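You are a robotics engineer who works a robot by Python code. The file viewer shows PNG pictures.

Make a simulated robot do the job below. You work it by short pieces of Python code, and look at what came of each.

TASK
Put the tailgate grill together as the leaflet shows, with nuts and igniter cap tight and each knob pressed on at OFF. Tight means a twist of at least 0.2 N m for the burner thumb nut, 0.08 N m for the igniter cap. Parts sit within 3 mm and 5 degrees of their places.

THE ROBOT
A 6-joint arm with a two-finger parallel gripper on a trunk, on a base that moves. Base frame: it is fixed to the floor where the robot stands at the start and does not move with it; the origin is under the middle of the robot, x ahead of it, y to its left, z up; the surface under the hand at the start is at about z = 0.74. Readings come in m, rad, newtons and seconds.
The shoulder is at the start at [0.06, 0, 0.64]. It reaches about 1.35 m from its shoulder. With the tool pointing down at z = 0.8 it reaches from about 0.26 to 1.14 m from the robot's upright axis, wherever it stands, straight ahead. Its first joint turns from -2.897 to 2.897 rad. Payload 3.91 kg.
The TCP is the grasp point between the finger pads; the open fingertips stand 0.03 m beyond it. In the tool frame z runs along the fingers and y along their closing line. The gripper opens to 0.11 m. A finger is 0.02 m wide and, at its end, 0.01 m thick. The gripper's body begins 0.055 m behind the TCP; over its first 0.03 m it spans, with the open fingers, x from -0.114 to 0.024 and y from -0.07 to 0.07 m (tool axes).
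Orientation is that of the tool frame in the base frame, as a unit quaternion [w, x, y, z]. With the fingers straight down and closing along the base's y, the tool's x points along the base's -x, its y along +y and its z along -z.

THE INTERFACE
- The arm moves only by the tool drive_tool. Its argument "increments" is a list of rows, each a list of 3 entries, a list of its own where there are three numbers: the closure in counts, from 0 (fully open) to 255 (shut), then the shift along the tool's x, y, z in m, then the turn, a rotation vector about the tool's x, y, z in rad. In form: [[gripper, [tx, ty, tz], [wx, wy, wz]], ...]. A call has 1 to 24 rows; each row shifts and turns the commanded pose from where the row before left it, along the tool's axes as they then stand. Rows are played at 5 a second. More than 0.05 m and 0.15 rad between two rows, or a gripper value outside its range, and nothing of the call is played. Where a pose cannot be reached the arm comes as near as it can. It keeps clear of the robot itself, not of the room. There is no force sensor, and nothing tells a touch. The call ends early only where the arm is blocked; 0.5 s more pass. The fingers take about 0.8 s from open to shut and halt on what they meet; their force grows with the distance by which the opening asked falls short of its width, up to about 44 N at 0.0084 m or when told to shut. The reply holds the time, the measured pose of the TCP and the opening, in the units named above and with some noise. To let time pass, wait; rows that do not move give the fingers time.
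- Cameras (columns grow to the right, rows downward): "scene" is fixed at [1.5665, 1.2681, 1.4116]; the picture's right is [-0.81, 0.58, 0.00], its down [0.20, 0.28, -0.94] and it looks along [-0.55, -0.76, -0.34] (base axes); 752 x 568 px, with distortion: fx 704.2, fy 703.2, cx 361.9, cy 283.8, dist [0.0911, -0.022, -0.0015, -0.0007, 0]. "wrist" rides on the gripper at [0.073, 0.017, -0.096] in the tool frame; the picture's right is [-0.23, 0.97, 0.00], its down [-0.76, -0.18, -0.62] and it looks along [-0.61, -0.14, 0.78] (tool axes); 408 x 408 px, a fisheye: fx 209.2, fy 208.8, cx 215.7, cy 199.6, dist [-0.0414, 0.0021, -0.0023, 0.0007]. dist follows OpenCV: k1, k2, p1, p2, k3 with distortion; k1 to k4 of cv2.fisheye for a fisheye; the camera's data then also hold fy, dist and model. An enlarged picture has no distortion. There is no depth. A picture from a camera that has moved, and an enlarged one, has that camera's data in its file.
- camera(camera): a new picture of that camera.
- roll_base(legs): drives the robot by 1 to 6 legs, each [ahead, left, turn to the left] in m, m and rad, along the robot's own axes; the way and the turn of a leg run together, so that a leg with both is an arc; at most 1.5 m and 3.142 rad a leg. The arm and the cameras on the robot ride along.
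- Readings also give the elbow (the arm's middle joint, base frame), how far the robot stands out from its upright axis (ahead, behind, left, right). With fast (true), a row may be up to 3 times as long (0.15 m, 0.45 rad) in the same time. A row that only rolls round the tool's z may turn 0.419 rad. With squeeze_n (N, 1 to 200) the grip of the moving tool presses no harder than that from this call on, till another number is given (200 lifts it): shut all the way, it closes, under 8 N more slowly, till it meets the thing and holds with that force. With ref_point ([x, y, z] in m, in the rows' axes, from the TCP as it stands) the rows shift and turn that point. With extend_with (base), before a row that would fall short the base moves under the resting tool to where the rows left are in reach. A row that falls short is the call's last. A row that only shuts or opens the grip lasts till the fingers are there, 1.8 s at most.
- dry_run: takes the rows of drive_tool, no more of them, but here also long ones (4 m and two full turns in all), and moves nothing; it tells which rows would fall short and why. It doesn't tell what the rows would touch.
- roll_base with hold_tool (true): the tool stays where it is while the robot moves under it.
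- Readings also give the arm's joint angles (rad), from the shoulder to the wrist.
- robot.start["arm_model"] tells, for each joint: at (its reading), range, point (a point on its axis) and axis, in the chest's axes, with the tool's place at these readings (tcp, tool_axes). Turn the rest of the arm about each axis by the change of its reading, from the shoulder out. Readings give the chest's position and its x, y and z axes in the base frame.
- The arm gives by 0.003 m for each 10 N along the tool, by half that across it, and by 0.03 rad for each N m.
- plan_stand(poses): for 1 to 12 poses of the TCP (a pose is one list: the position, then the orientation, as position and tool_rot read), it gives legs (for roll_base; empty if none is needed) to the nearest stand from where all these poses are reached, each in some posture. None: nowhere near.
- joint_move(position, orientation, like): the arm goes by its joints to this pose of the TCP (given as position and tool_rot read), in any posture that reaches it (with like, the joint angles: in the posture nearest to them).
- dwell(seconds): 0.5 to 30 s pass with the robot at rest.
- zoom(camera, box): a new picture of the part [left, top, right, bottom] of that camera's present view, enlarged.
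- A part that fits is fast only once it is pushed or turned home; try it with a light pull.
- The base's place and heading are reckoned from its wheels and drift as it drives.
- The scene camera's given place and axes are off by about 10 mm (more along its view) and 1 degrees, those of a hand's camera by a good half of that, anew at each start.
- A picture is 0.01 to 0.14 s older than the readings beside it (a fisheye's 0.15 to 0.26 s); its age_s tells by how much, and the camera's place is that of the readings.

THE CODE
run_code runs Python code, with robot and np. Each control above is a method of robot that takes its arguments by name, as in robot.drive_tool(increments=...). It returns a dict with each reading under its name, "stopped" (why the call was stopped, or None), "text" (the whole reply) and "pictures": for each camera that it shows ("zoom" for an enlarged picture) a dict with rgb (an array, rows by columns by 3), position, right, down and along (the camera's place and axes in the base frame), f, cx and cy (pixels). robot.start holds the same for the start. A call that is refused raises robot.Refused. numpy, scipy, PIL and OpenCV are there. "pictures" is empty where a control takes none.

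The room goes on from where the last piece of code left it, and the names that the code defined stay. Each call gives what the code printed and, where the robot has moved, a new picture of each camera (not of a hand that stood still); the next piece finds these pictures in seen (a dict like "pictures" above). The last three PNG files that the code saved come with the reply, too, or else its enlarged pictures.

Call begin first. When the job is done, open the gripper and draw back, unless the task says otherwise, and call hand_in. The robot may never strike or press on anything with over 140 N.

Request:
begin()

```text
The code runs in /workdir/runs/start0.
clock: 0.0
position: [0.5739, 0.1513, 1.1035]
tool_rot: [0.0, 0.0, 1.0, 0.0]
gripper_width: 0.1101
joint angles: [-0.286, -0.096, 0.0, 1.611, 0.0, 1.625, 0.286]
elbow: [0.0508, -0.0035, 1.2347]
robot x, y, heading: [0.0015, -0.0007, 0.004]
stands out: [0.697, 0.305, 0.305, 0.305]
chest position: [0.0618, 0.0004, 0.6389]
chest axes: [[1.0, 0.0, -0.0025], [0.0, 1.0, -0.0005], [0.0025, 0.0005, 1.0]]
at 0 s; pictures: scene, wrist
```

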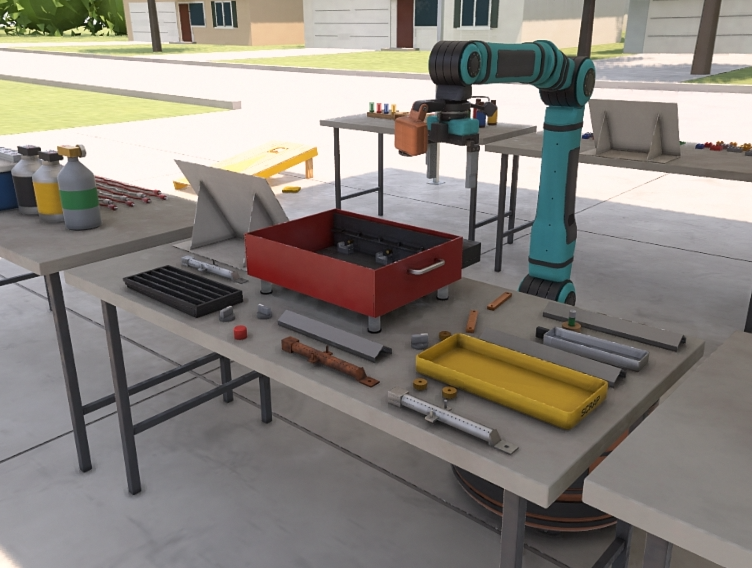

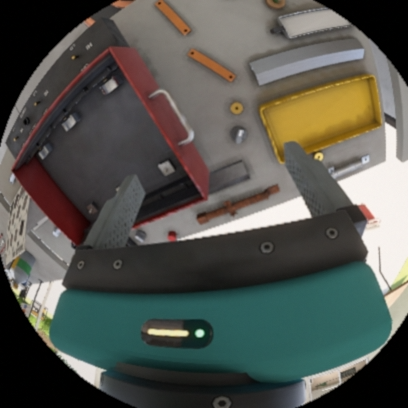

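```python
import pprint
s=robot.start
for k,v in s.items():
    if k=='pictures':
        for c,p in v.items():
            print(c,{kk:(vv if kk!='rgb' else vv.shape) for kk,vv in p.items()})
    else: print(k,v)
from PIL import Image
def Z(cam,box,name=None):
    r=robot.zoom(camera=cam,box=box)
    p=r['pictures']['zoom']
    if name: Image.fromarray(p['rgb']).save(name)
    return p
p=Z('scene',[110,140,350,340],'a.png'); print({kk:(vv if kk!='rgb' else vv.shape) for kk,vv in p.items()})
p=Z('scene',[250,180,510,400],'b.png')
p=Z('scene',[380,260,710,480],'c.png')
```

```text
stopped None
text clock: 0.0
position: [0.5739, 0.1513, 1.1035]
tool_rot: [0.0, 0.0, 1.0, 0.0]
gripper_width: 0.1101
joint angles: [-0.286, -0.096, 0.0, 1.611, 0.0, 1.625, 0.286]
elbow: [0.0508, -0.0035, 1.2347]
robot x, y, heading: [0.0015, -0.0007, 0.004]
stands out: [0.697, 0.305, 0.305, 0.305]
chest position: [0.0618, 0.0004, 0.6389]
chest axes: [[1.0, 0.0, -0.0025], [0.0, 1.0, -0.0005], [0.0025, 0.0005, 1.0]]
clock 0.0
position [0.5739, 0.1513, 1.1035]
tool_rot [0.0, 0.0, 1.0, 0.0]
gripper_width 0.1101
joint angles [-0.286, -0.096, 0.0, 1.611, 0.0, 1.625, 0.286]
elbow [0.0508, -0.0035, 1.2347]
robot x, y, heading [0.0015, -0.0007, 0.004]
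stands out [0.697, 0.305, 0.305, 0.305]
chest position [0.0618, 0.0004, 0.6389]
chest axes [[1.0, 0.0, -0.0025], [0.0, 1.0, -0.0005], [0.0025, 0.0005, 1.0]]
scene {'position': array([1.5665, 1.2681, 1.4116]), 'right': array([-0.8115,  0.5843,  0.    ]), 'down': array([ 0.198 ,  0.275 , -0.9408]), 'along': array([-0.5498, -0.7635, -0.3388]), 'f': 704.2, 'cx': 361.9, 'cy': 283.8, 'fy': 703.2, 'dist': array([ 0.0911, -0.022 , -0.0015, -0.0007,  0.    ]), 'model': 'radial', 'age_s': 0.077, 'rgb': (568, 752, 3)}
wrist {'position': array([0.5002, 0.1671, 1.1993]), 'right': array([ 2.286e-01,  9.736e-01, -7.000e-04]), 'down': array([ 0.762 , -0.1785,  0.6225]), 'along': array([ 0.6059, -0.1428, -0.7825]), 'f': 209.2, 'cx': 215.7, 'cy': 199.6, 'fy': 208.8, 'dist': array([-0.0414,  0.0021, -0.0023,  0.0007]), 'model': 'fisheye', 'age_s': 0.209, 'rgb': (408, 408, 3)}
arm_model {'at': [-0.28693, -0.09617, 0.0, 1.61164, -0.0007, 1.62455, 0.28693], 'range': [[-2.86234, 2.86234], [-1.46608, 2.05949], [0.0, 0.0], [0.03491, 2.56563], [-2.86234, 2.86234], [-2.00713, 2.00713], [-3.00197, 3.00197]], 'point': [[-0.0012, -0.0002, -0.1493], [-0.0016, -0.0003, 0.0007], [-0.0184, -0.0052, 0.1776], [-0.0135, -0.0036, 0.5951], [0.1516, 0.0451, 0.6514], [0.5079, 0.1502, 0.6729], [0.5082, 0.1503, 0.6029]], 'axis': [[0.0025, 0.0005, -1.0], [-0.283, 0.9591, -0.0003], [0.0, 0.0, 0.0], [-0.283, 0.9591, -0.0003], [0.9575, 0.2826, 0.0578], [-0.283, 0.9591, -0.0009], [0.0042, 0.0002, -1.0]], 'slides': [False, False, False, False, False, False, False], 'tcp': [0.5087, 0.1503, 0.4679], 'tool_axes': [[-1.0, 0.0, -0.0042], [0.0, 1.0, 0.0002], [0.0042, 0.0002, -1.0]]}
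{'position': array([1.5665, 1.2681, 1.4116]), 'right': array([-0.8115,  0.5843,  0.    ]), 'down': array([ 0.198 ,  0.275 , -0.9408]), 'along': array([-0.5498, -0.7635, -0.3388]), 'f': 2001.5, 'cx': 746.3, 'cy': 407.3, 'age_s': 0.077, 'rgb': (567, 752, 3)}
at 0 s; pictures: a.png, b.png, c.png
```

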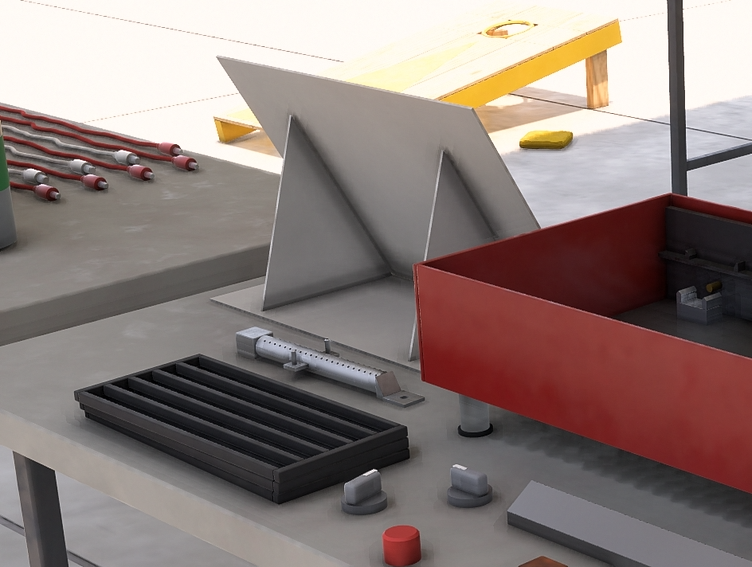

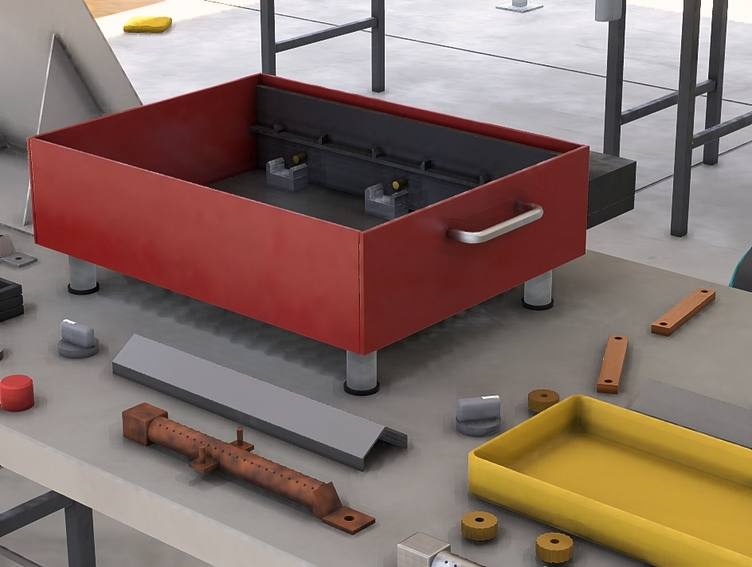

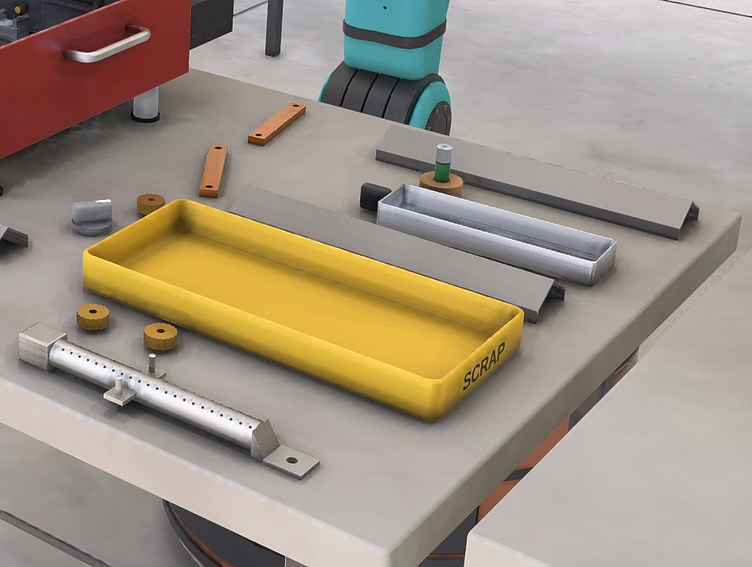

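```python
lib = r'''
import numpy as np, cv2
from PIL import Image, ImageDraw
from scipy.spatial.transform import Rotation as Rot
np.set_printoptions(precision=4,suppress=True,linewidth=150)
def q2R(q): return Rot.from_quat([q[1],q[2],q[3],q[0]]).as_matrix()
def R2q(R):
    x,y,z,w=Rot.from_matrix(R).as_quat(); return [float(w),float(x),float(y),float(z)]
def camR(p):
    M=np.array([p['right'],p['down'],p['along']],float).T
    U,S,Vt=np.linalg.svd(M); return U@Vt
def Kof(p): return np.array([[p['f'],0,p['cx']],[0,p.get('fy',p['f']),p['cy']],[0,0,1.]])
def rayc(p,uv):
    uv=np.array(uv,float).reshape(-1,1,2); m=p.get('model')
    if m=='fisheye':
        xd=(uv[:,0,0]-p['cx'])/p['f']; yd=(uv[:,0,1]-p['cy'])/p['fy']; td=np.hypot(xd,yd)+1e-12; k=p['dist']; t=td.copy()
        for _ in range(20): t=td/(1+k[0]*t**2+k[1]*t**4+k[2]*t**6+k[3]*t**8)
        d=np.c_[np.sin(t)*xd/td,np.sin(t)*yd/td,np.cos(t)]
    else:
        n=cv2.undistortPoints(uv,Kof(p),np.array(p['dist'],float) if m else None)[:,0]
        d=np.c_[n,np.ones(len(n))]
    return d/np.linalg.norm(d,axis=1,keepdims=True)
def ray(p,uv): return rayc(p,uv)@camR(p).T
def onz(p,uv,z):
    d=ray(p,uv); o=np.array(p['position']); t=(z-o[2])/d[:,2]; r=o+d*t[:,None]
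    return r[0] if np.ndim(uv)==1 else r
def proj(p,X):
    X1=np.array(X,float).reshape(-1,3); c=(X1-p['position'])@camR(p); m=p.get('model')
    if m=='fisheye':
        r=np.hypot(c[:,0],c[:,1])+1e-12; t=np.arctan2(r,c[:,2]); k=p['dist']; td=t*(1+k[0]*t**2+k[1]*t**4+k[2]*t**6+k[3]*t**8)
        uv=np.c_[p['f']*td*c[:,0]/r+p['cx'],p['fy']*td*c[:,1]/r+p['cy']]
    else:
        uv=cv2.projectPoints(c,np.zeros(3),np.zeros(3),Kof(p),np.array(p['dist'],float) if m else None)[0][:,0]
    return uv[0] if np.ndim(X)==1 else uv
def tri(obs):
    A=np.zeros((3,3));b=np.zeros(3);L=[]
    for p,uv in obs:
        d=ray(p,uv)[0];o=np.array(p['position']);M=np.eye(3)-np.outer(d,d);A+=M;b+=M@o;L.append((M,o))
    X=np.linalg.solve(A,b); return X,[round(float(np.linalg.norm(M@(X-o)))*1000,1) for M,o in L]
def save(p,name): Image.fromarray(p['rgb'] if isinstance(p,dict) else p).save(name)
def Rz(a): return Rot.from_rotvec([0,0,a]).as_matrix()
def Ry(a): return Rot.from_rotvec([0,a,0]).as_matrix()
def Rx(a): return Rot.from_rotvec([a,0,0]).as_matrix()
R0=np.diag([-1.,1,-1])
D=np.radians
def Rd(yaw=0,pitch=0): return Rz(D(yaw))@Ry(D(-pitch))@R0   # pitch>0: fingers lean forward (+x of the yawed frame)
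'''
open('lib.py','w').write(lib); exec(lib)
S0=robot.start['pictures']['scene']; W0=robot.start['pictures']['wrist']
for n,uv in dict(stand1=(172,245),stand2=(245,272),foot1=(266,292),foot2=(374,331),foot3=(443,298),grate=(180,295),burn1=(210,270),knob1=(227,316),knob2=(264,314),cap=(240,335),tent=(335,340),rusty=(328,362),knob3=(420,345),tray=(510,385),burn2=(450,422),batt=(572,325),cup=(592,352),t1=(66,273),t2=(548,490),t3=(705,343)).items():
    print(n,onz(S0,uv,0.74))
print(Rd(0,30))
```

```text
stand1 [ 0.7641 -0.9167  0.74  ]
stand2 [ 0.6962 -0.5293  0.74  ]
foot1 [ 0.7272 -0.344   0.74  ]
foot2 [0.6469 0.0401 0.74  ]
foot3 [ 0.3669 -0.0283  0.74  ]
grate [ 0.9243 -0.4575  0.74  ]
burn1 [ 0.7715 -0.6058  0.74  ]
knob1 [ 0.8878 -0.2489  0.74  ]
knob2 [ 0.8072 -0.2068  0.74  ]
cap [ 0.9143 -0.1246  0.74  ]
tent [0.7506 0.029  0.74  ]
rusty [0.8262 0.1153 0.74  ]
knob3 [0.6095 0.1642 0.74  ]
tray [0.5863 0.4148 0.74  ]
burn2 [0.7805 0.4504 0.74  ]
batt [0.2382 0.2882 0.74  ]
cup [0.3254 0.4113 0.74  ]
t1 [ 1.1178 -0.8185  0.74  ]
t2 [0.7931 0.6849 0.74  ]
t3 [0.0821 0.5249 0.74  ]
[[-0.866  0.     0.5  ]
 [ 0.     1.     0.   ]
 [-0.5    0.    -0.866]]
at 0 s; pictures: none, as the robot has not moved
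```

```python
lib2 = r'''
class St: pass
if 'ST' not in globals():
    ST=St(); ST.p=np.array(robot.start['position']); ST.R=q2R(robot.start['tool_rot']); ST.g=0; ST.last=robot.start
def w2c(w): return float(np.clip(255*(1-w/0.11),0,255))
def mkrows(wps,p=None,R=None,g=None,step=0.045,astep=0.14):
    p=ST.p.copy() if p is None else p; R=ST.R.copy() if R is None else R; g=ST.g if g is None else g
    rows=[];poses=[]
    for wp in wps:
        P=np.array(wp[0],float) if wp[0] is not None else p.copy(); Q=wp[1] if len(wp)>1 and wp[1] is not None else R.copy()
        if len(wp)>2 and wp[2] is not None: g=wp[2]
        st=wp[3] if len(wp)>3 and wp[3] is not None else step
        rv=Rot.from_matrix(R.T@Q).as_rotvec()
        n=max(1,int(np.ceil(np.linalg.norm(P-p)/st-1e-9)),int(np.ceil(np.linalg.norm(rv)/astep-1e-9)))
        dp=(P-p)/n
        for i in range(n):
            rows.append([int(round(g)),[float(x) for x in R.T@dp],[float(x) for x in rv/n]])
            p=p+dp; R=R@Rot.from_rotvec(rv/n).as_matrix(); poses.append((p.copy(),R.copy(),g))
    return rows,poses
def meas(r=None):
    r=r or ST.last
    return np.array(r['position']),q2R(r['tool_rot'])
def rep(r,tag=''):
    p,R=meas(r)
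    print(tag,'t=%.1f'%r['clock'],'p',p,'err mm',np.round((p-ST.p)*1000,1),'rot err deg',np.round(np.degrees(Rot.from_matrix(R@ST.R.T).as_rotvec()),2),'w %.4f'%r['gripper_width'],'STOP: '+str(r['stopped']) if r['stopped'] else '')
def path(wps,quiet=False,step=0.045,astep=0.14,**kw):
    rows,poses=mkrows(wps,step=step,astep=astep)
    for i in range(0,len(rows),24):
        r=robot.drive_tool(increments=rows[i:i+24],**kw); ST.last=r
        ST.p,ST.R,ST.g=poses[min(i+23,len(rows)-1)]
        if r['stopped']:
            rep(r,'!!'); print(r['text']); ST.p,ST.R=meas(r); raise RuntimeError('stopped')
    if not quiet: rep(r)
    return r
def go(p=None,R=None,g=None,step=0.045,**kw): return path([(p,R,g)],step=step,**kw)
def rel(d,step=0.045,**kw): return go(ST.p+np.array(d,float),step=step,**kw)
def grip(w=None,g=None,**kw): return go(g=w2c(w) if g is None else g,**kw)
def dry(wps):
    rows,_=mkrows(wps,step=10,astep=10); print(robot.dry_run(increments=rows)['text'])
def cam(c='wrist',name=None):
    r=robot.camera(camera=c); p=r['pictures'][c]
    if 'position' in r: p['tcp']=np.array(r['position']); p['R']=q2R(r['tool_rot'])
    if name: save(p,name)
    return p
PICS={}
def Z(c,box,name=None):
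    r=robot.zoom(camera=c,box=[int(round(b)) for b in box]); p=r['pictures']['zoom']
    if 'position' in r: p['tcp']=np.array(r['position']); p['R']=q2R(r['tool_rot'])
    if name: save(p,name+('' if name.endswith('.png') else '.png')); PICS[name.replace('.png','')]=p
    return p
'''
open('lib2.py','w').write(lib2); exec(lib2)
print(robot.camera(camera='wrist').keys())
dry([([0.5,-0.2,1.15],Rd(-20,0)),([0.5,-0.45,1.05],Rd(-40,15))])
```

```text
dict_keys(['stopped', 'text', 'taken', 'pictures'])
every row is in reach
at 0 s; pictures: scene, wrist
```

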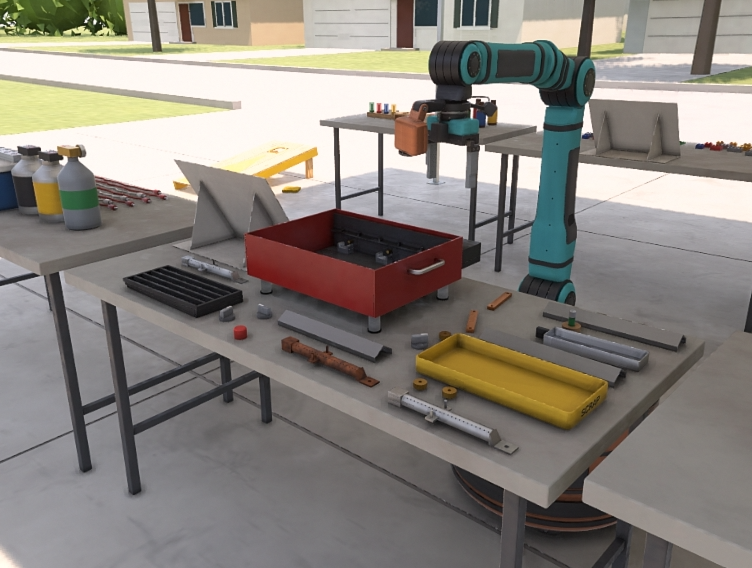

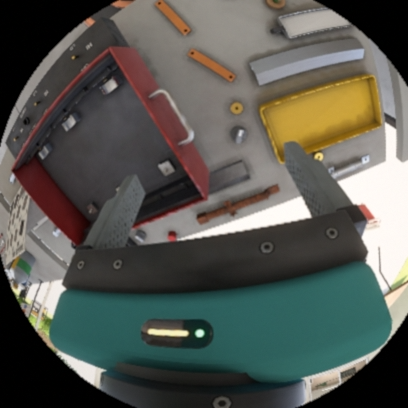

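```python
r=path([([0.5,-0.2,1.12],Rd(-15,0)),([0.42,-0.58,1.05],Rd(-15,25))])
print(r['text'])
```

```text
t=4.8 p [ 0.42   -0.5811  1.0518] err mm [ 0.  -1.1  1.8] rot err deg [ 0.12 -0.06  0.08] w 0.1101 
clock: 4.8
position: [0.42, -0.5811, 1.0518]
tool_rot: [0.215, 0.127, 0.968, -0.027]
gripper_width: 0.1101
joint angles: [1.115, 0.042, 0.0, 1.597, 0.347, 1.223, -0.925]
elbow: [0.094, -0.0632, 1.2294]
joints allow a turn about the tool's z of: [3.84, -2.094]
robot x, y, heading: [0.0015, -0.0007, 0.004]
stands out: [0.514, 0.305, 0.305, 0.651]
chest position: [0.0609, -0.0013, 0.6403]
chest axes: [[1.0, -0.0001, -0.002], [0.0001, 1.0, 0.002], [0.002, -0.002, 1.0]]
at 5 s; pictures: scene, wrist
```

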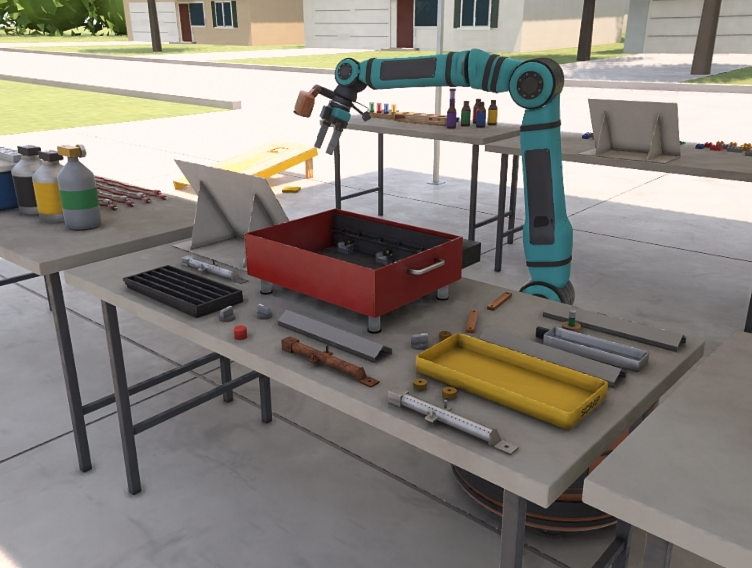

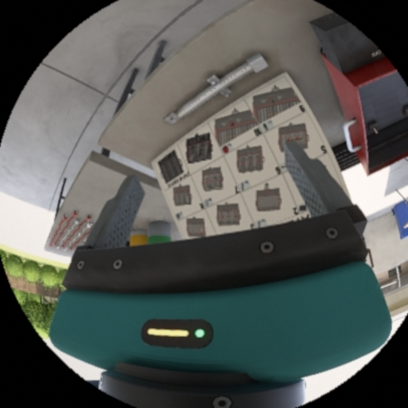

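```python
r=go([0.47,-0.62,1.10],Rd(-5,45))
p=cam()
z=Z('wrist',[110,10,350,230]); save(np.rot90(z['rgb'],2).copy(),'a.png')
```

```text
t=5.9 p [ 0.4692 -0.6201  1.1027] err mm [-0.8 -0.1  2.7] rot err deg [-0.01 -0.12 -0.09] w 0.1101
at 6 s; pictures: scene, wrist, a.png
```

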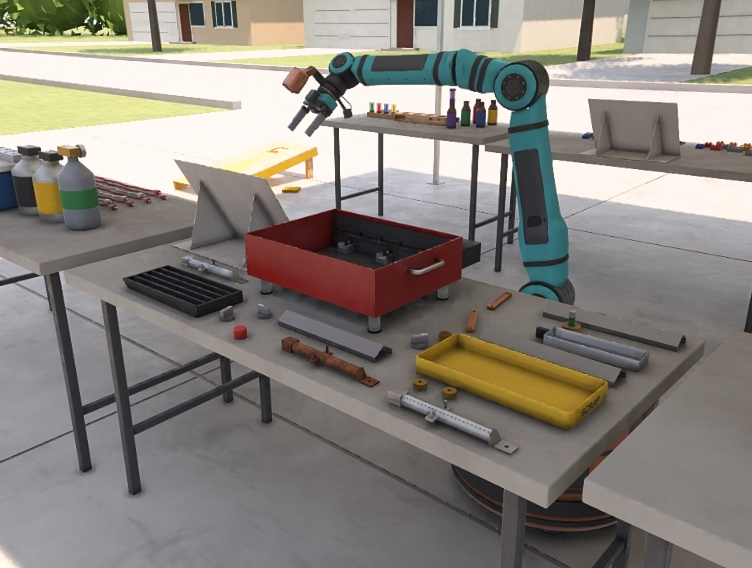

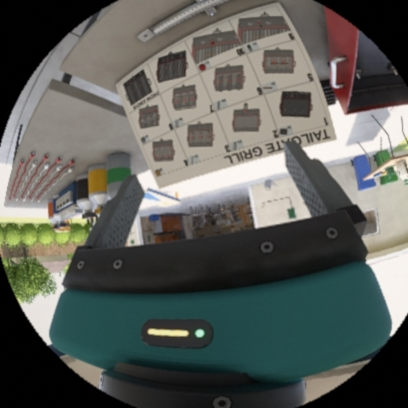

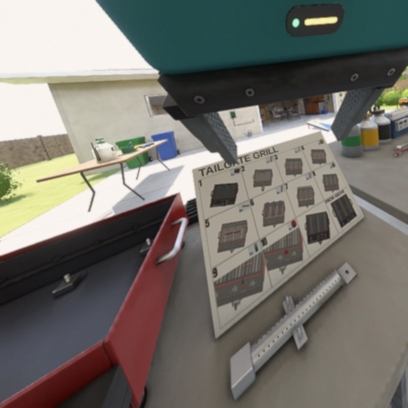

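```python
W1=cam()
c=np.array([[338,138],[160,182],[117,83],[281,3]],float) # TL TR BR BL
d=ray(W1,c)
print(tri([(W1,c[1]),(S0,(174,160))]), tri([(W1,c[0]),(S0,(266,179))]))
# parallelogram solve
lam=np.linalg.solve(np.c_[d[1],-d[2],d[3]],d[0]); lam=np.r_[1,lam]
X=d*lam[:,None]; 
TL=tri([(W1,c[0]),(S0,(266,179))])[0]
X=X*np.linalg.norm(TL-W1['position'])+W1['position']; print(X, np.linalg.norm(X[1]-X[0]),np.linalg.norm(X[3]-X[0]))
LX=X
def leaf(u0,u1,v0,v1,W=900,name='a.png',X=None,pw=None):
    X=LX if X is None else X; pw=pw or cam()
    a=X[1]-X[0]; b=X[3]-X[0]
    H=int(W*(v1-v0)*np.linalg.norm(b)/((u1-u0)*np.linalg.norm(a)))
    cs=np.array([X[0]+a*u+b*v for u in (u0,u1) for v in (v0,v1)]); uv=proj(pw,cs)
    box=[max(0,uv[:,0].min()-1),max(0,uv[:,1].min()-1),min(408,uv[:,0].max()+1),min(408,uv[:,1].max()+1)]
    z=Z('wrist',box)
    uu,vv=np.meshgrid(np.linspace(u0,u1,W),np.linspace(v0,v1,H))
    P=X[0]+uu[...,None]*a+vv[...,None]*b
    c_=(P-z['position'])@camR(z); m=np.stack([c_[...,0]/c_[...,2]*z['f']+z['cx'],c_[...,1]/c_[...,2]*z['f']+z['cy']],-1).astype(np.float32)
    im=cv2.remap(z['rgb'],m[...,0],m[...,1],cv2.INTER_CUBIC)
    if name: save(im,name)
    return im
rows=[]
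for v0,v1 in [(0,.4),(.4,.7),(.7,1)]:
    rows.append(np.hstack([leaf(u,u+.25,v0,v1,W=400,name=None,pw=W1) for u in (0,.25,.5,.75)]))
save(np.vstack(rows),'a.png')
```

```text
(array([ 0.7649, -0.8154,  1.0186]), [15.5, 15.5]) (array([ 0.6511, -0.456 ,  1.0228]), [0.1, 0.1])
[[ 0.6511 -0.456   1.0228]
 [ 0.7318 -0.7955  1.0124]
 [ 0.6144 -0.8244  0.8051]
 [ 0.5337 -0.4849  0.8156]] 0.34912478641172595 0.2399690422396937
at 6 s; pictures: a.png
```

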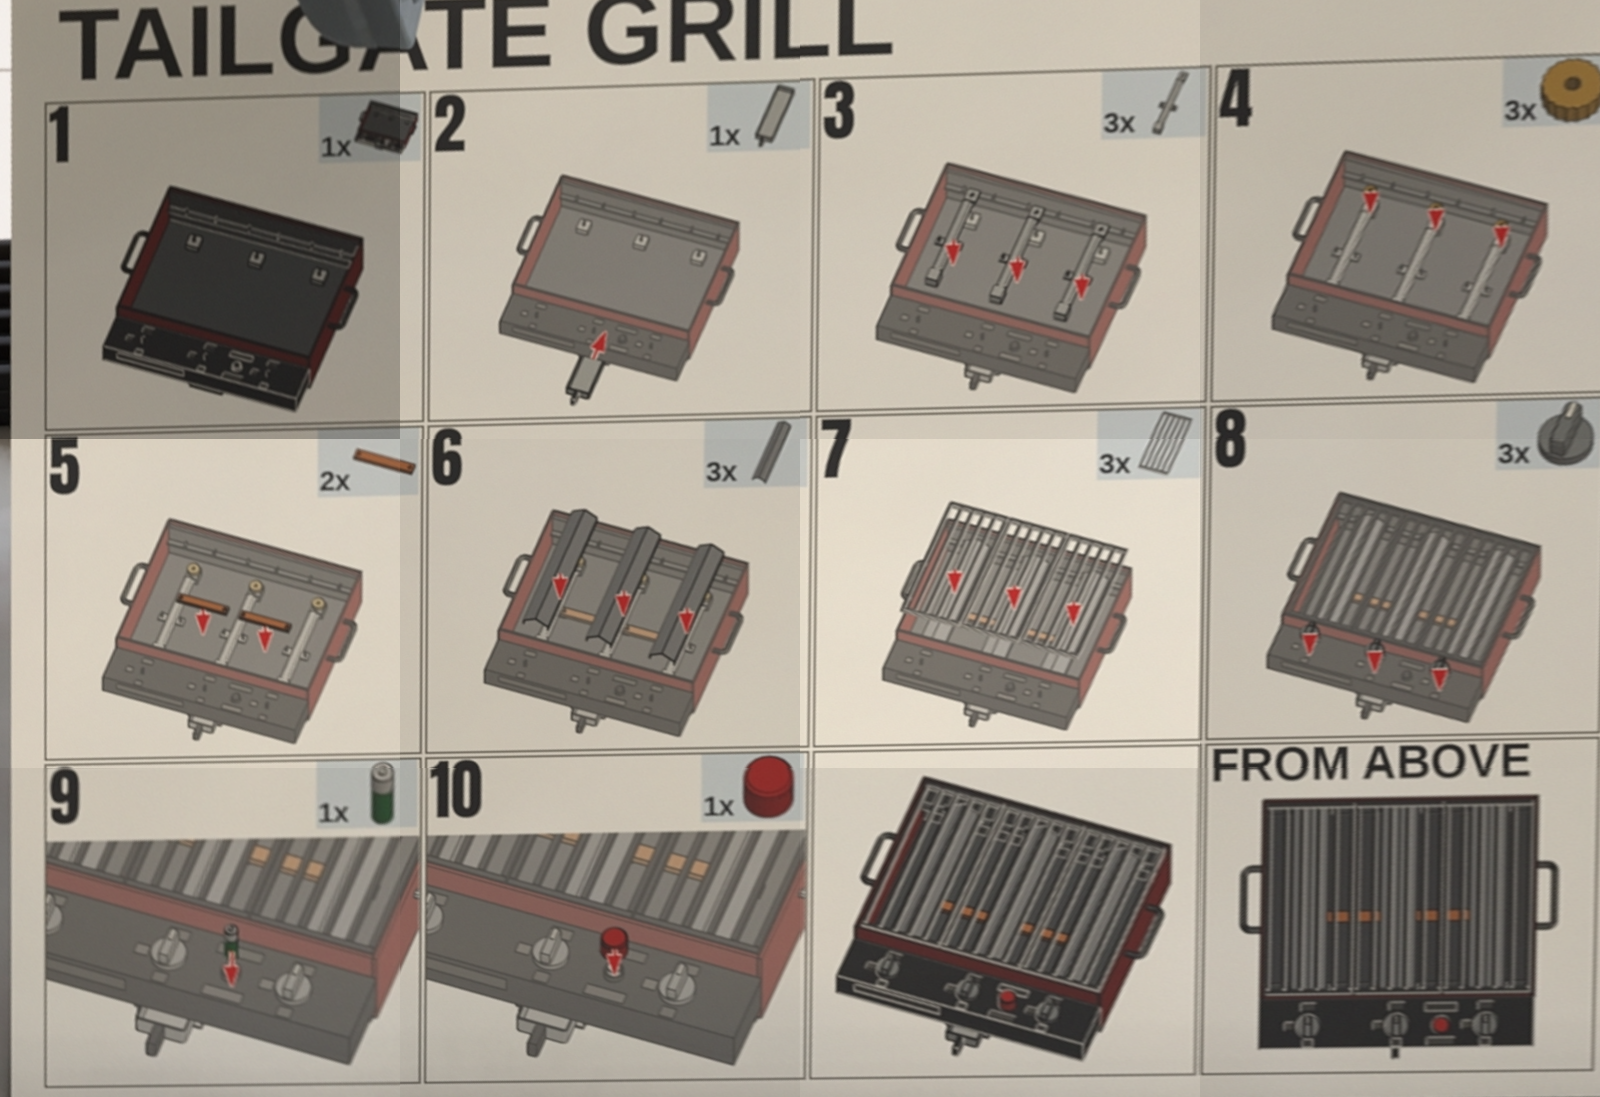

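```python
r=go([0.53,-0.66,1.06],Rd(5,42))
W2=cam()
print(proj(W2,LX))
a=leaf(0,.5,-.05,.42,W=1000,name=None,pw=W2); b=leaf(.5,1.05,-.05,.42,W=1100,name=None,pw=W2)
save(np.hstack([a[:min(len(a),len(b))],b[:min(len(a),len(b))]]),'a.png')
```

```text
t=7.1 p [ 0.5301 -0.6606  1.0616] err mm [ 0.1 -0.6  1.6] rot err deg [-0.19  0.11 -0.04] w 0.1101 
[[360.6081 162.0092]
 [142.8574 201.9538]
 [101.8767  74.2137]
 [313.623    7.1878]]
at 7 s; pictures: scene, wrist
```

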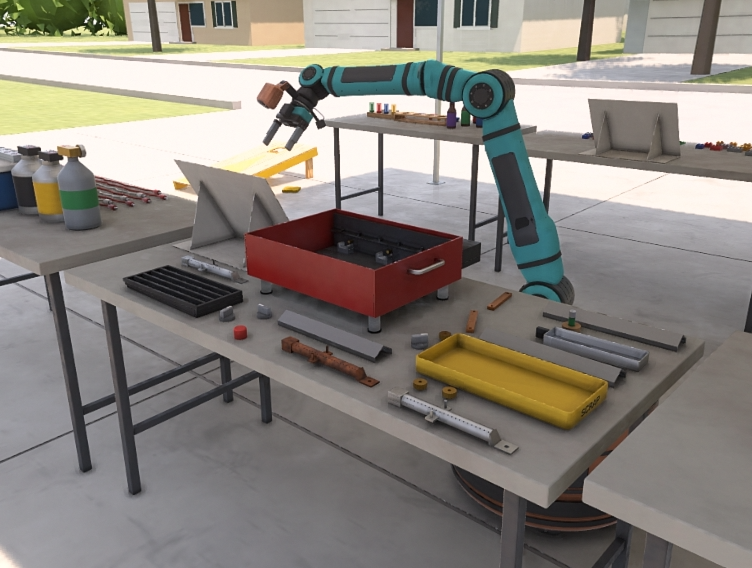

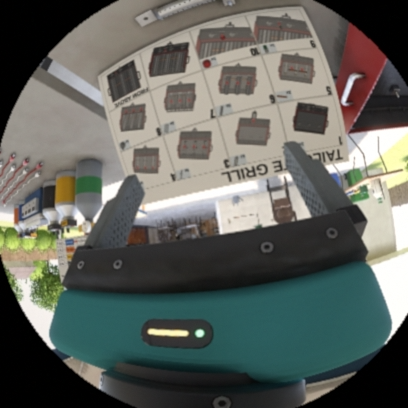

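```python
LX2=np.array([tri([(W1,a),(W2,b)])[0] for a,b in zip(c,[(349,160),(136,205),(98,76),(303,7)])]); print(LX2)
d=ray(W2,[(349,160),(136,205),(98,76),(303,7)])
lam=np.linalg.solve(np.c_[d[1],-d[2],d[3]],d[0]); lam=np.r_[1,lam]
LX=d*lam[:,None]*0.3+W2['position']
def panel(i,W=640):
    r_,c_=divmod(i-1,4)
    return cv2.resize(leaf(0.01+c_*.243,0.01+c_*.243+.255,0.09+r_*.295,0.09+r_*.295+.32,W=W,name=None,pw=W2),(W,int(W*.87)))
for k,n in enumerate('abc'):
    save(np.vstack([np.hstack([panel(4*k+1),panel(4*k+2)]),np.hstack([panel(4*k+3),panel(4*k+4)])]),'leaf_%s.png'%n)
```

```text
[[ 0.7312 -0.4189  0.9963]
 [ 0.7855 -0.8295  1.0006]
 [ 0.6457 -0.8559  0.7652]
 [ 0.5701 -0.4631  0.7505]]
at 7 s; pictures: leaf_a.png, leaf_b.png, leaf_c.png
```

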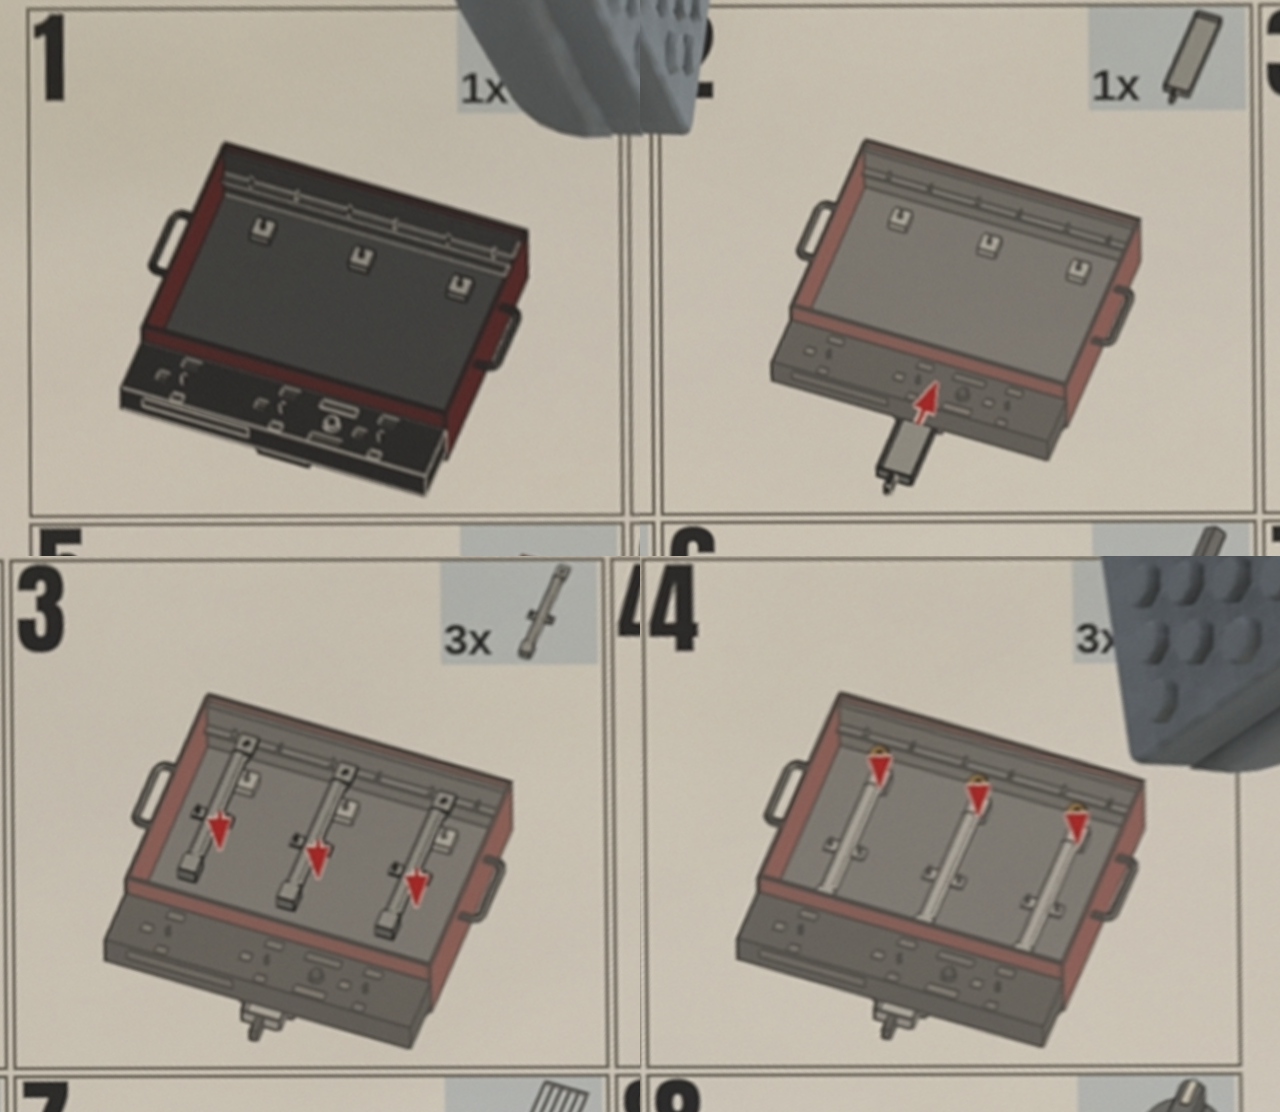

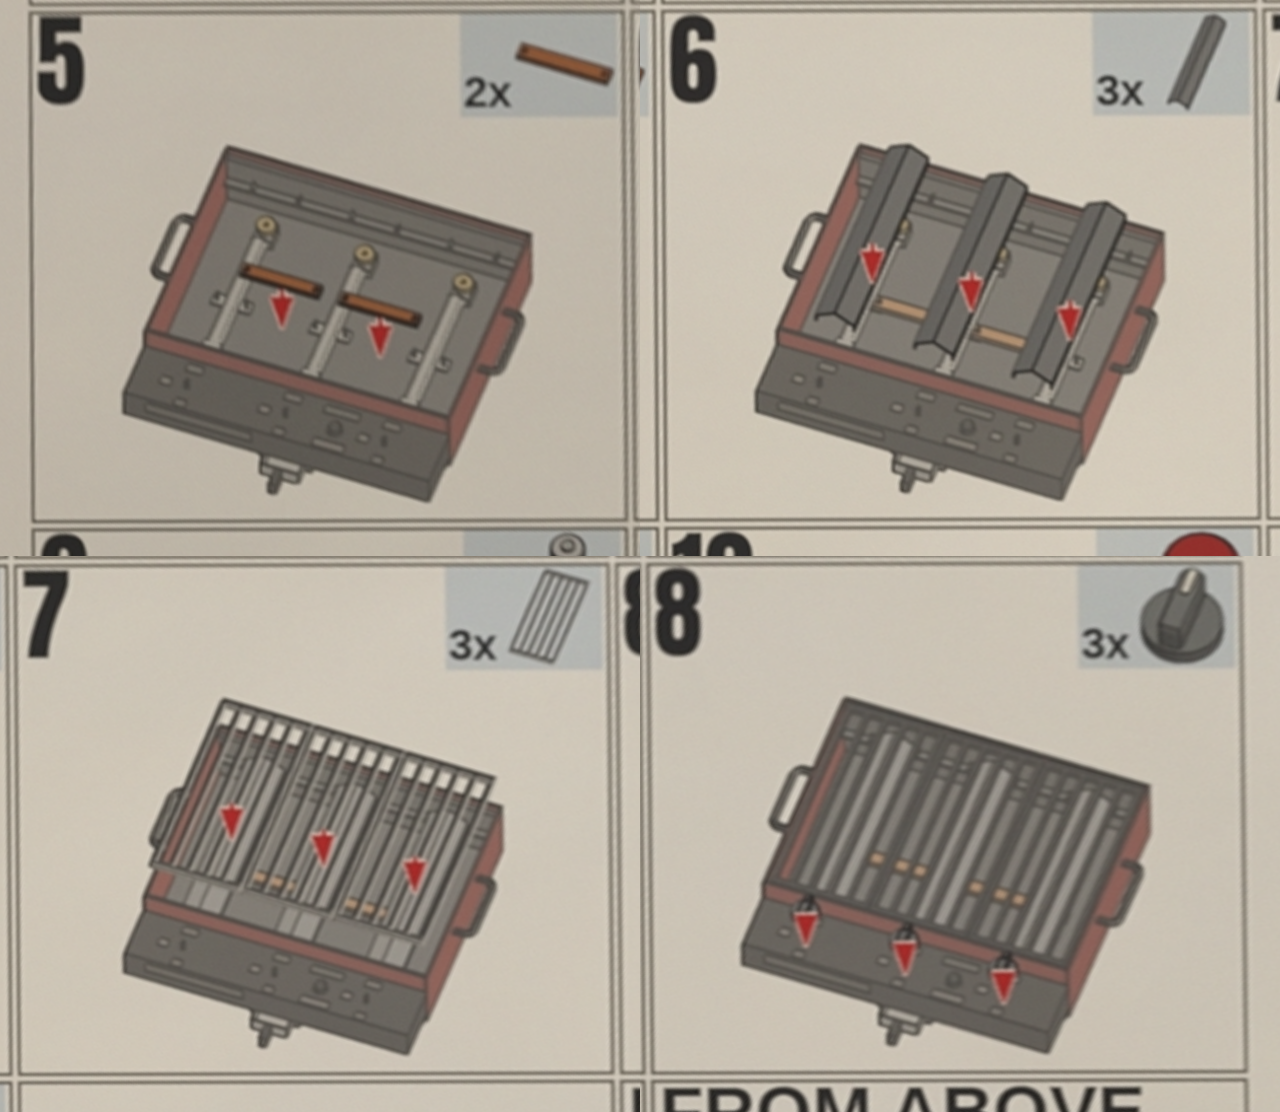

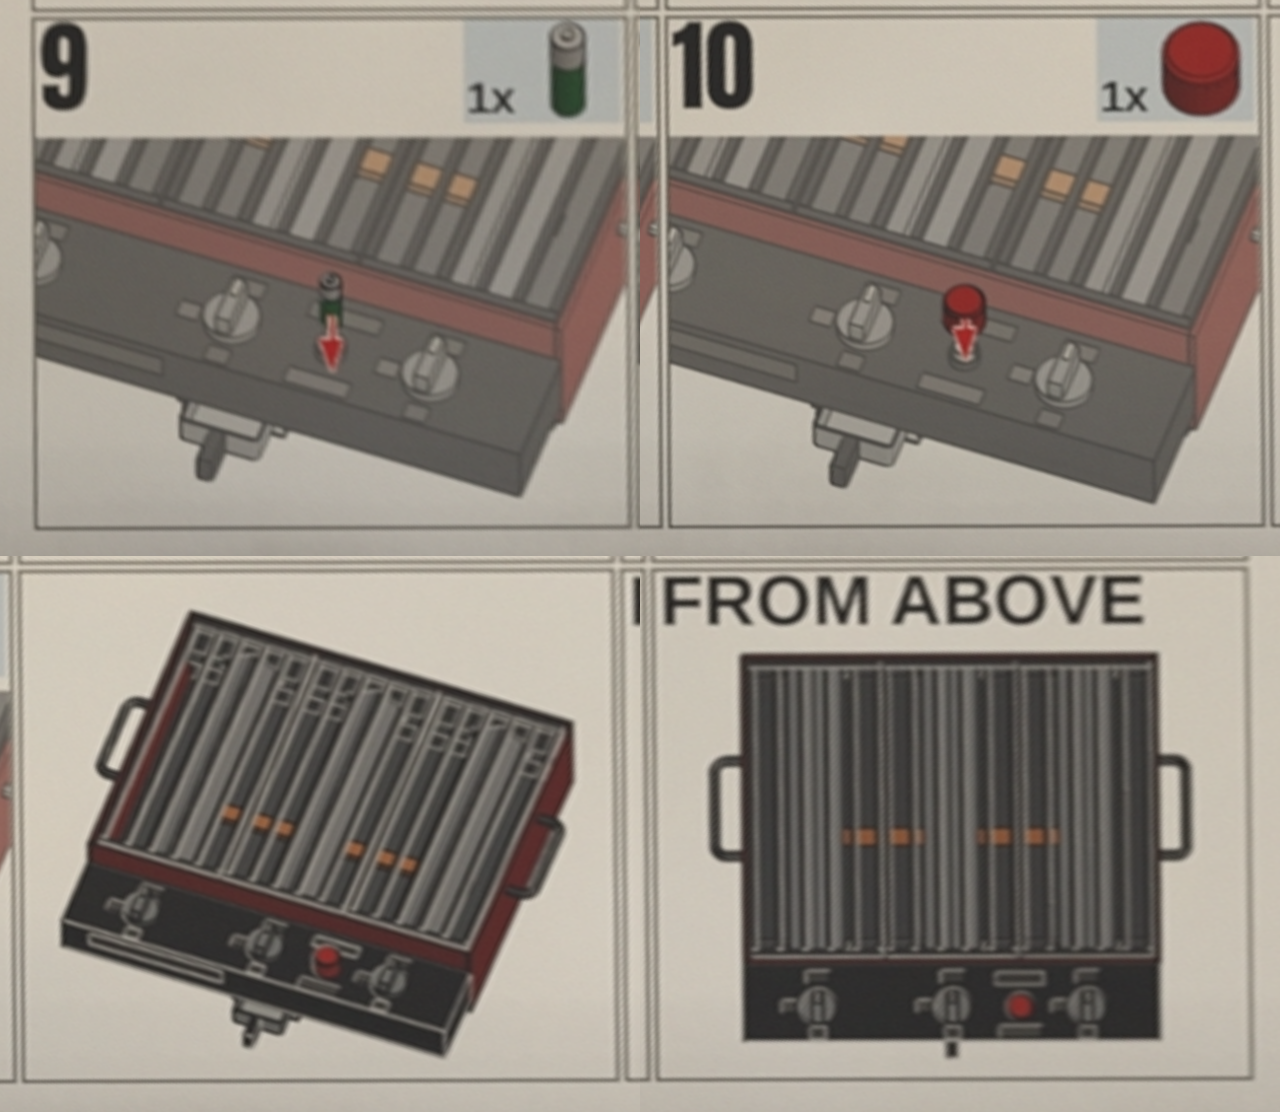

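```python
lib3=r'''
def ortho(x0,x1,y0,y1,z,res=None,name=None,pw=None,yaw=0,org=(0,0),grid=0.02,zp=None,marks=None):
    """top view of the plane z; up in the picture = +x of the frame (org,yaw), left = +y"""
    pw=pw or cam()
    res=res or max(x1-x0,y1-y0)/900
    W=int((y1-y0)/res);H=int((x1-x0)/res)
    Rm=Rz(D(yaw)); o=np.array([org[0],org[1],0])
    yy,xx=np.meshgrid(y1-np.arange(W)*res,x1-np.arange(H)*res)
    P=np.stack([xx,yy,np.full_like(xx,z)],-1)@Rm.T+o
    if zp is None:
        uv=proj(pw,P[::max(1,H//12),::max(1,W//12)].reshape(-1,3))
        box=[max(0,uv[:,0].min()-3),max(0,uv[:,1].min()-3),min(408,uv[:,0].max()+3),min(408,uv[:,1].max()+3)]
        zp=Z('wrist',box)
    m=proj(zp,P.reshape(-1,3)).reshape(H,W,2).astype(np.float32)
    im=cv2.remap(zp['rgb'],m[...,0],m[...,1],cv2.INTER_CUBIC)
    if grid:
        for x in np.arange(np.ceil(x0/grid)*grid,x1,grid):
            v=int(round((x1-x)/res)); cv2.line(im,(0,v),(8,v),(0,255,255),1); cv2.putText(im,'%.0f'%(x*1000),(10,v+4),0,0.4,(0,255,255),1)
            for y in np.arange(np.ceil(y0/grid)*grid,y1,grid):
                u=int(round((y1-y)/res)); cv2.circle(im,(u,v),1,(0,255,255),-1)
        for y in np.arange(np.ceil(y0/grid)*grid,y1,grid):
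            u=int(round((y1-y)/res)); cv2.line(im,(u,0),(u,8),(0,255,255),1); cv2.putText(im,'%.0f'%(y*1000),(u-12,20),0,0.4,(0,255,255),1)
    for mk in marks or []:
        cv2.drawMarker(im,(int(round((y1-mk[1])/res)),int(round((x1-mk[0])/res))),(255,0,255),cv2.MARKER_CROSS,14,1)
    if name: save(im,name+'.png')
    return im
def up(p,k=2,name='w.png'):
    save(cv2.resize(p['rgb'],None,fx=k,fy=k,interpolation=cv2.INTER_CUBIC),name)
'''
open('lib3.py','w').write(lib3); exec(lib3)
path([([0.45,-0.55,1.13],Rd(0,20)),([0.47,-0.2,1.10],Rd(0,-10))])
p=cam(); up(p)
print(p.keys())
ortho(0.2,0.8,-0.5,0.1,0.80,name='a',pw=p,grid=0.05);
```

```text
t=10.0 p [ 0.4698 -0.1992  1.1011] err mm [-0.2  0.8  1.1] rot err deg [-0.12 -0.13 -0.1 ] w 0.1101 
dict_keys(['position', 'right', 'down', 'along', 'f', 'cx', 'cy', 'fy', 'dist', 'model', 'age_s', 'rgb'])
at 10 s; pictures: scene, wrist, w.png, a.png
```

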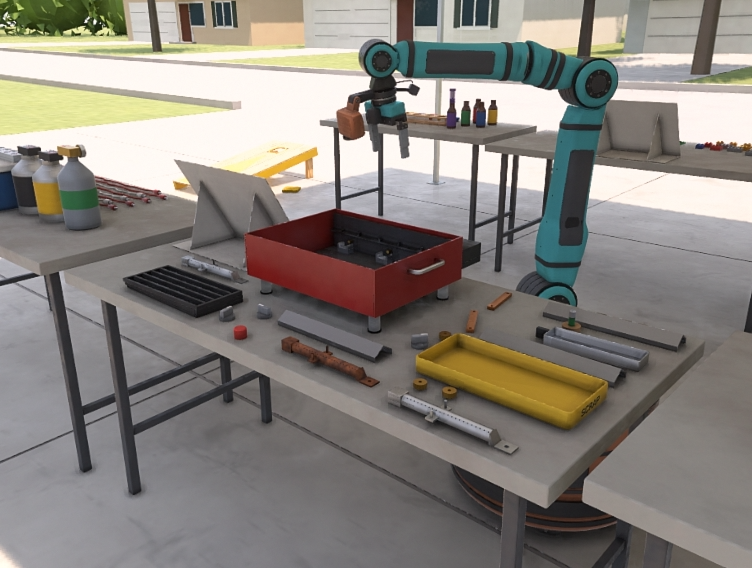

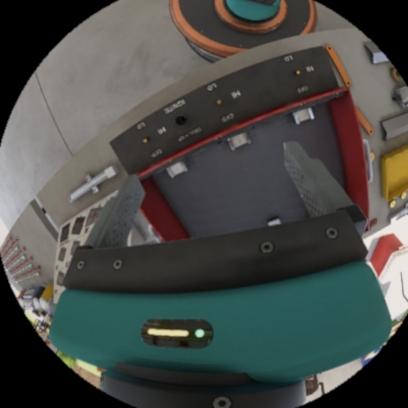

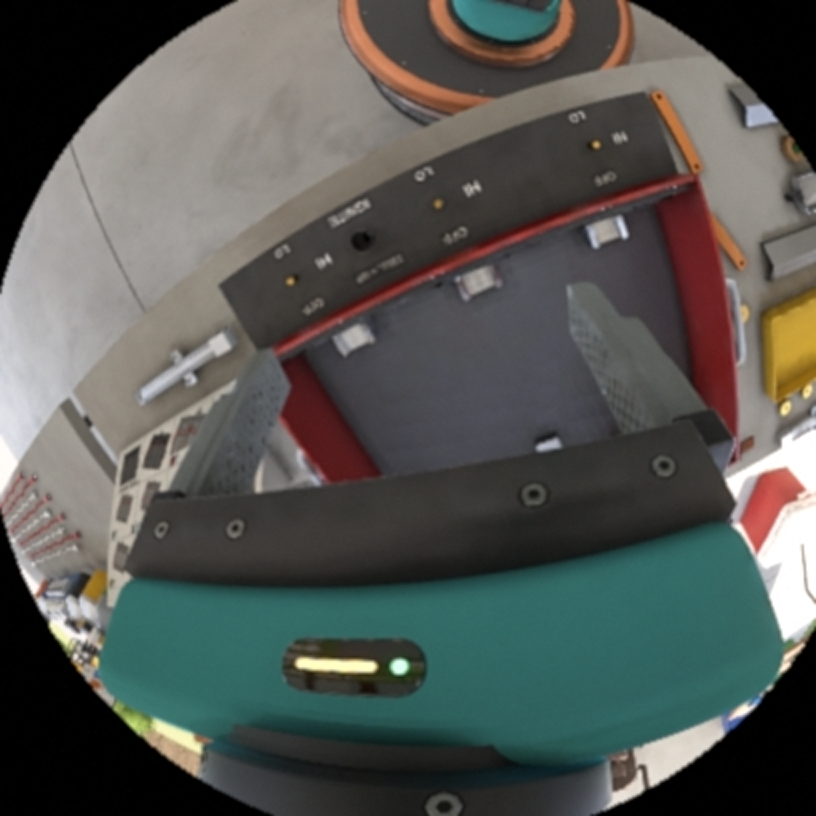

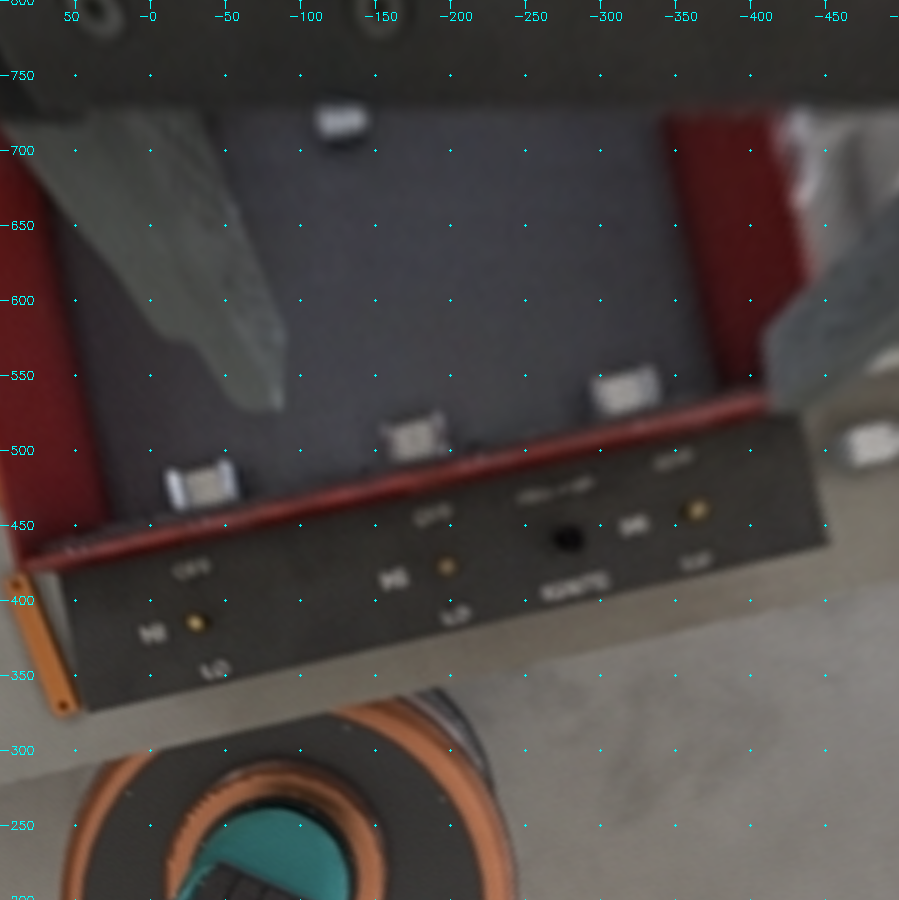

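```python
for i in range(5):
    r=robot.camera(camera='wrist'); p=r['pictures']['wrist']; print(p['position'],p['along'],p['right'],p['age_s'])
print(r['text'], r['taken'])
for i in range(6):
    r=robot.dwell(seconds=0.5); print(r['clock'],r['position'],r['tool_rot'],r['gripper_width'],r['joint angles'], r['chest position'])
    p=cam(); print('   ',p['position'],p['along'])
print(ST.p,R2q(ST.R))
```

```text
[ 0.4139 -0.1839  1.2092] [ 0.4609 -0.1448 -0.8755] [ 0.2274  0.9729 -0.0412] 0.185
[ 0.4139 -0.1839  1.2092] [ 0.4609 -0.1448 -0.8755] [ 0.2274  0.9729 -0.0412] 0.185
[ 0.4139 -0.1839  1.2092] [ 0.4609 -0.1448 -0.8755] [ 0.2274  0.9729 -0.0412] 0.185
[ 0.4139 -0.1839  1.2092] [ 0.4609 -0.1448 -0.8755] [ 0.2274  0.9729 -0.0412] 0.185
[ 0.4139 -0.1839  1.2092] [ 0.4609 -0.1448 -0.8755] [ 0.2274  0.9729 -0.0412] 0.185
taken 
10.5 [0.47, -0.1993, 1.1011] [-0.086, 0.001, 0.996, 0.001] 0.1101 [0.422, -0.178, 0.0, 1.698, -0.07, 1.777, -0.429] [0.0617, 0.0003, 0.6382]
    [ 0.4129 -0.1828  1.2085] [ 0.4633 -0.1406 -0.875 ]
11.0 [0.47, -0.1993, 1.1011] [-0.086, 0.001, 0.996, 0.001] 0.1101 [0.424, -0.178, 0.0, 1.698, -0.07, 1.777, -0.429] [0.0617, 0.0003, 0.6382]
    [ 0.413  -0.1829  1.2085] [ 0.4635 -0.1404 -0.8749]
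11.5 [0.47, -0.1993, 1.1011] [-0.086, 0.001, 0.996, 0.001] 0.1101 [0.424, -0.178, 0.0, 1.698, -0.07, 1.777, -0.429] [0.0617, 0.0003, 0.6382]
    [ 0.413  -0.1829  1.2085] [ 0.4635 -0.1404 -0.8749]
12.1 [0.47, -0.1993, 1.1011] [-0.086, 0.001, 0.996, 0.001] 0.1101 [0.424, -0.178, 0.0, 1.698, -0.07, 1.777, -0.429] [0.0617, 0.0003, 0.6382]
    [ 0.413  -0.1829  1.2085] [ 0.4635 -0.1404 -0.8749]
12.6 [0.47, -0.1993, 1.1011] [-0.086, 0.001, 0.996, 0.001] 0.1101 [0.424, -0.178, 0.0, 1.698, -0.07, 1.777, -0.429] [0.0617, 0.0003, 0.6382]
    [ 0.413  -0.1829  1.2085] [ 0.4635 -0.1404 -0.8749]
13.1 [0.47, -0.1993, 1.1011] [-0.086, 0.001, 0.996, 0.001] 0.1101 [0.424, -0.178, 0.0, 1.698, -0.07, 1.777, -0.429] [0.0617, 0.0003, 0.6382]
    [ 0.413  -0.1829  1.2085] [ 0.4635 -0.1404 -0.8749]
[ 0.47 -0.2   1.1 ] [-0.08715574274765828, 8.00293202345891e-19, 0.9961946980917454, 2.888914046185235e-17]
at 13 s; pictures: scene, wrist
```

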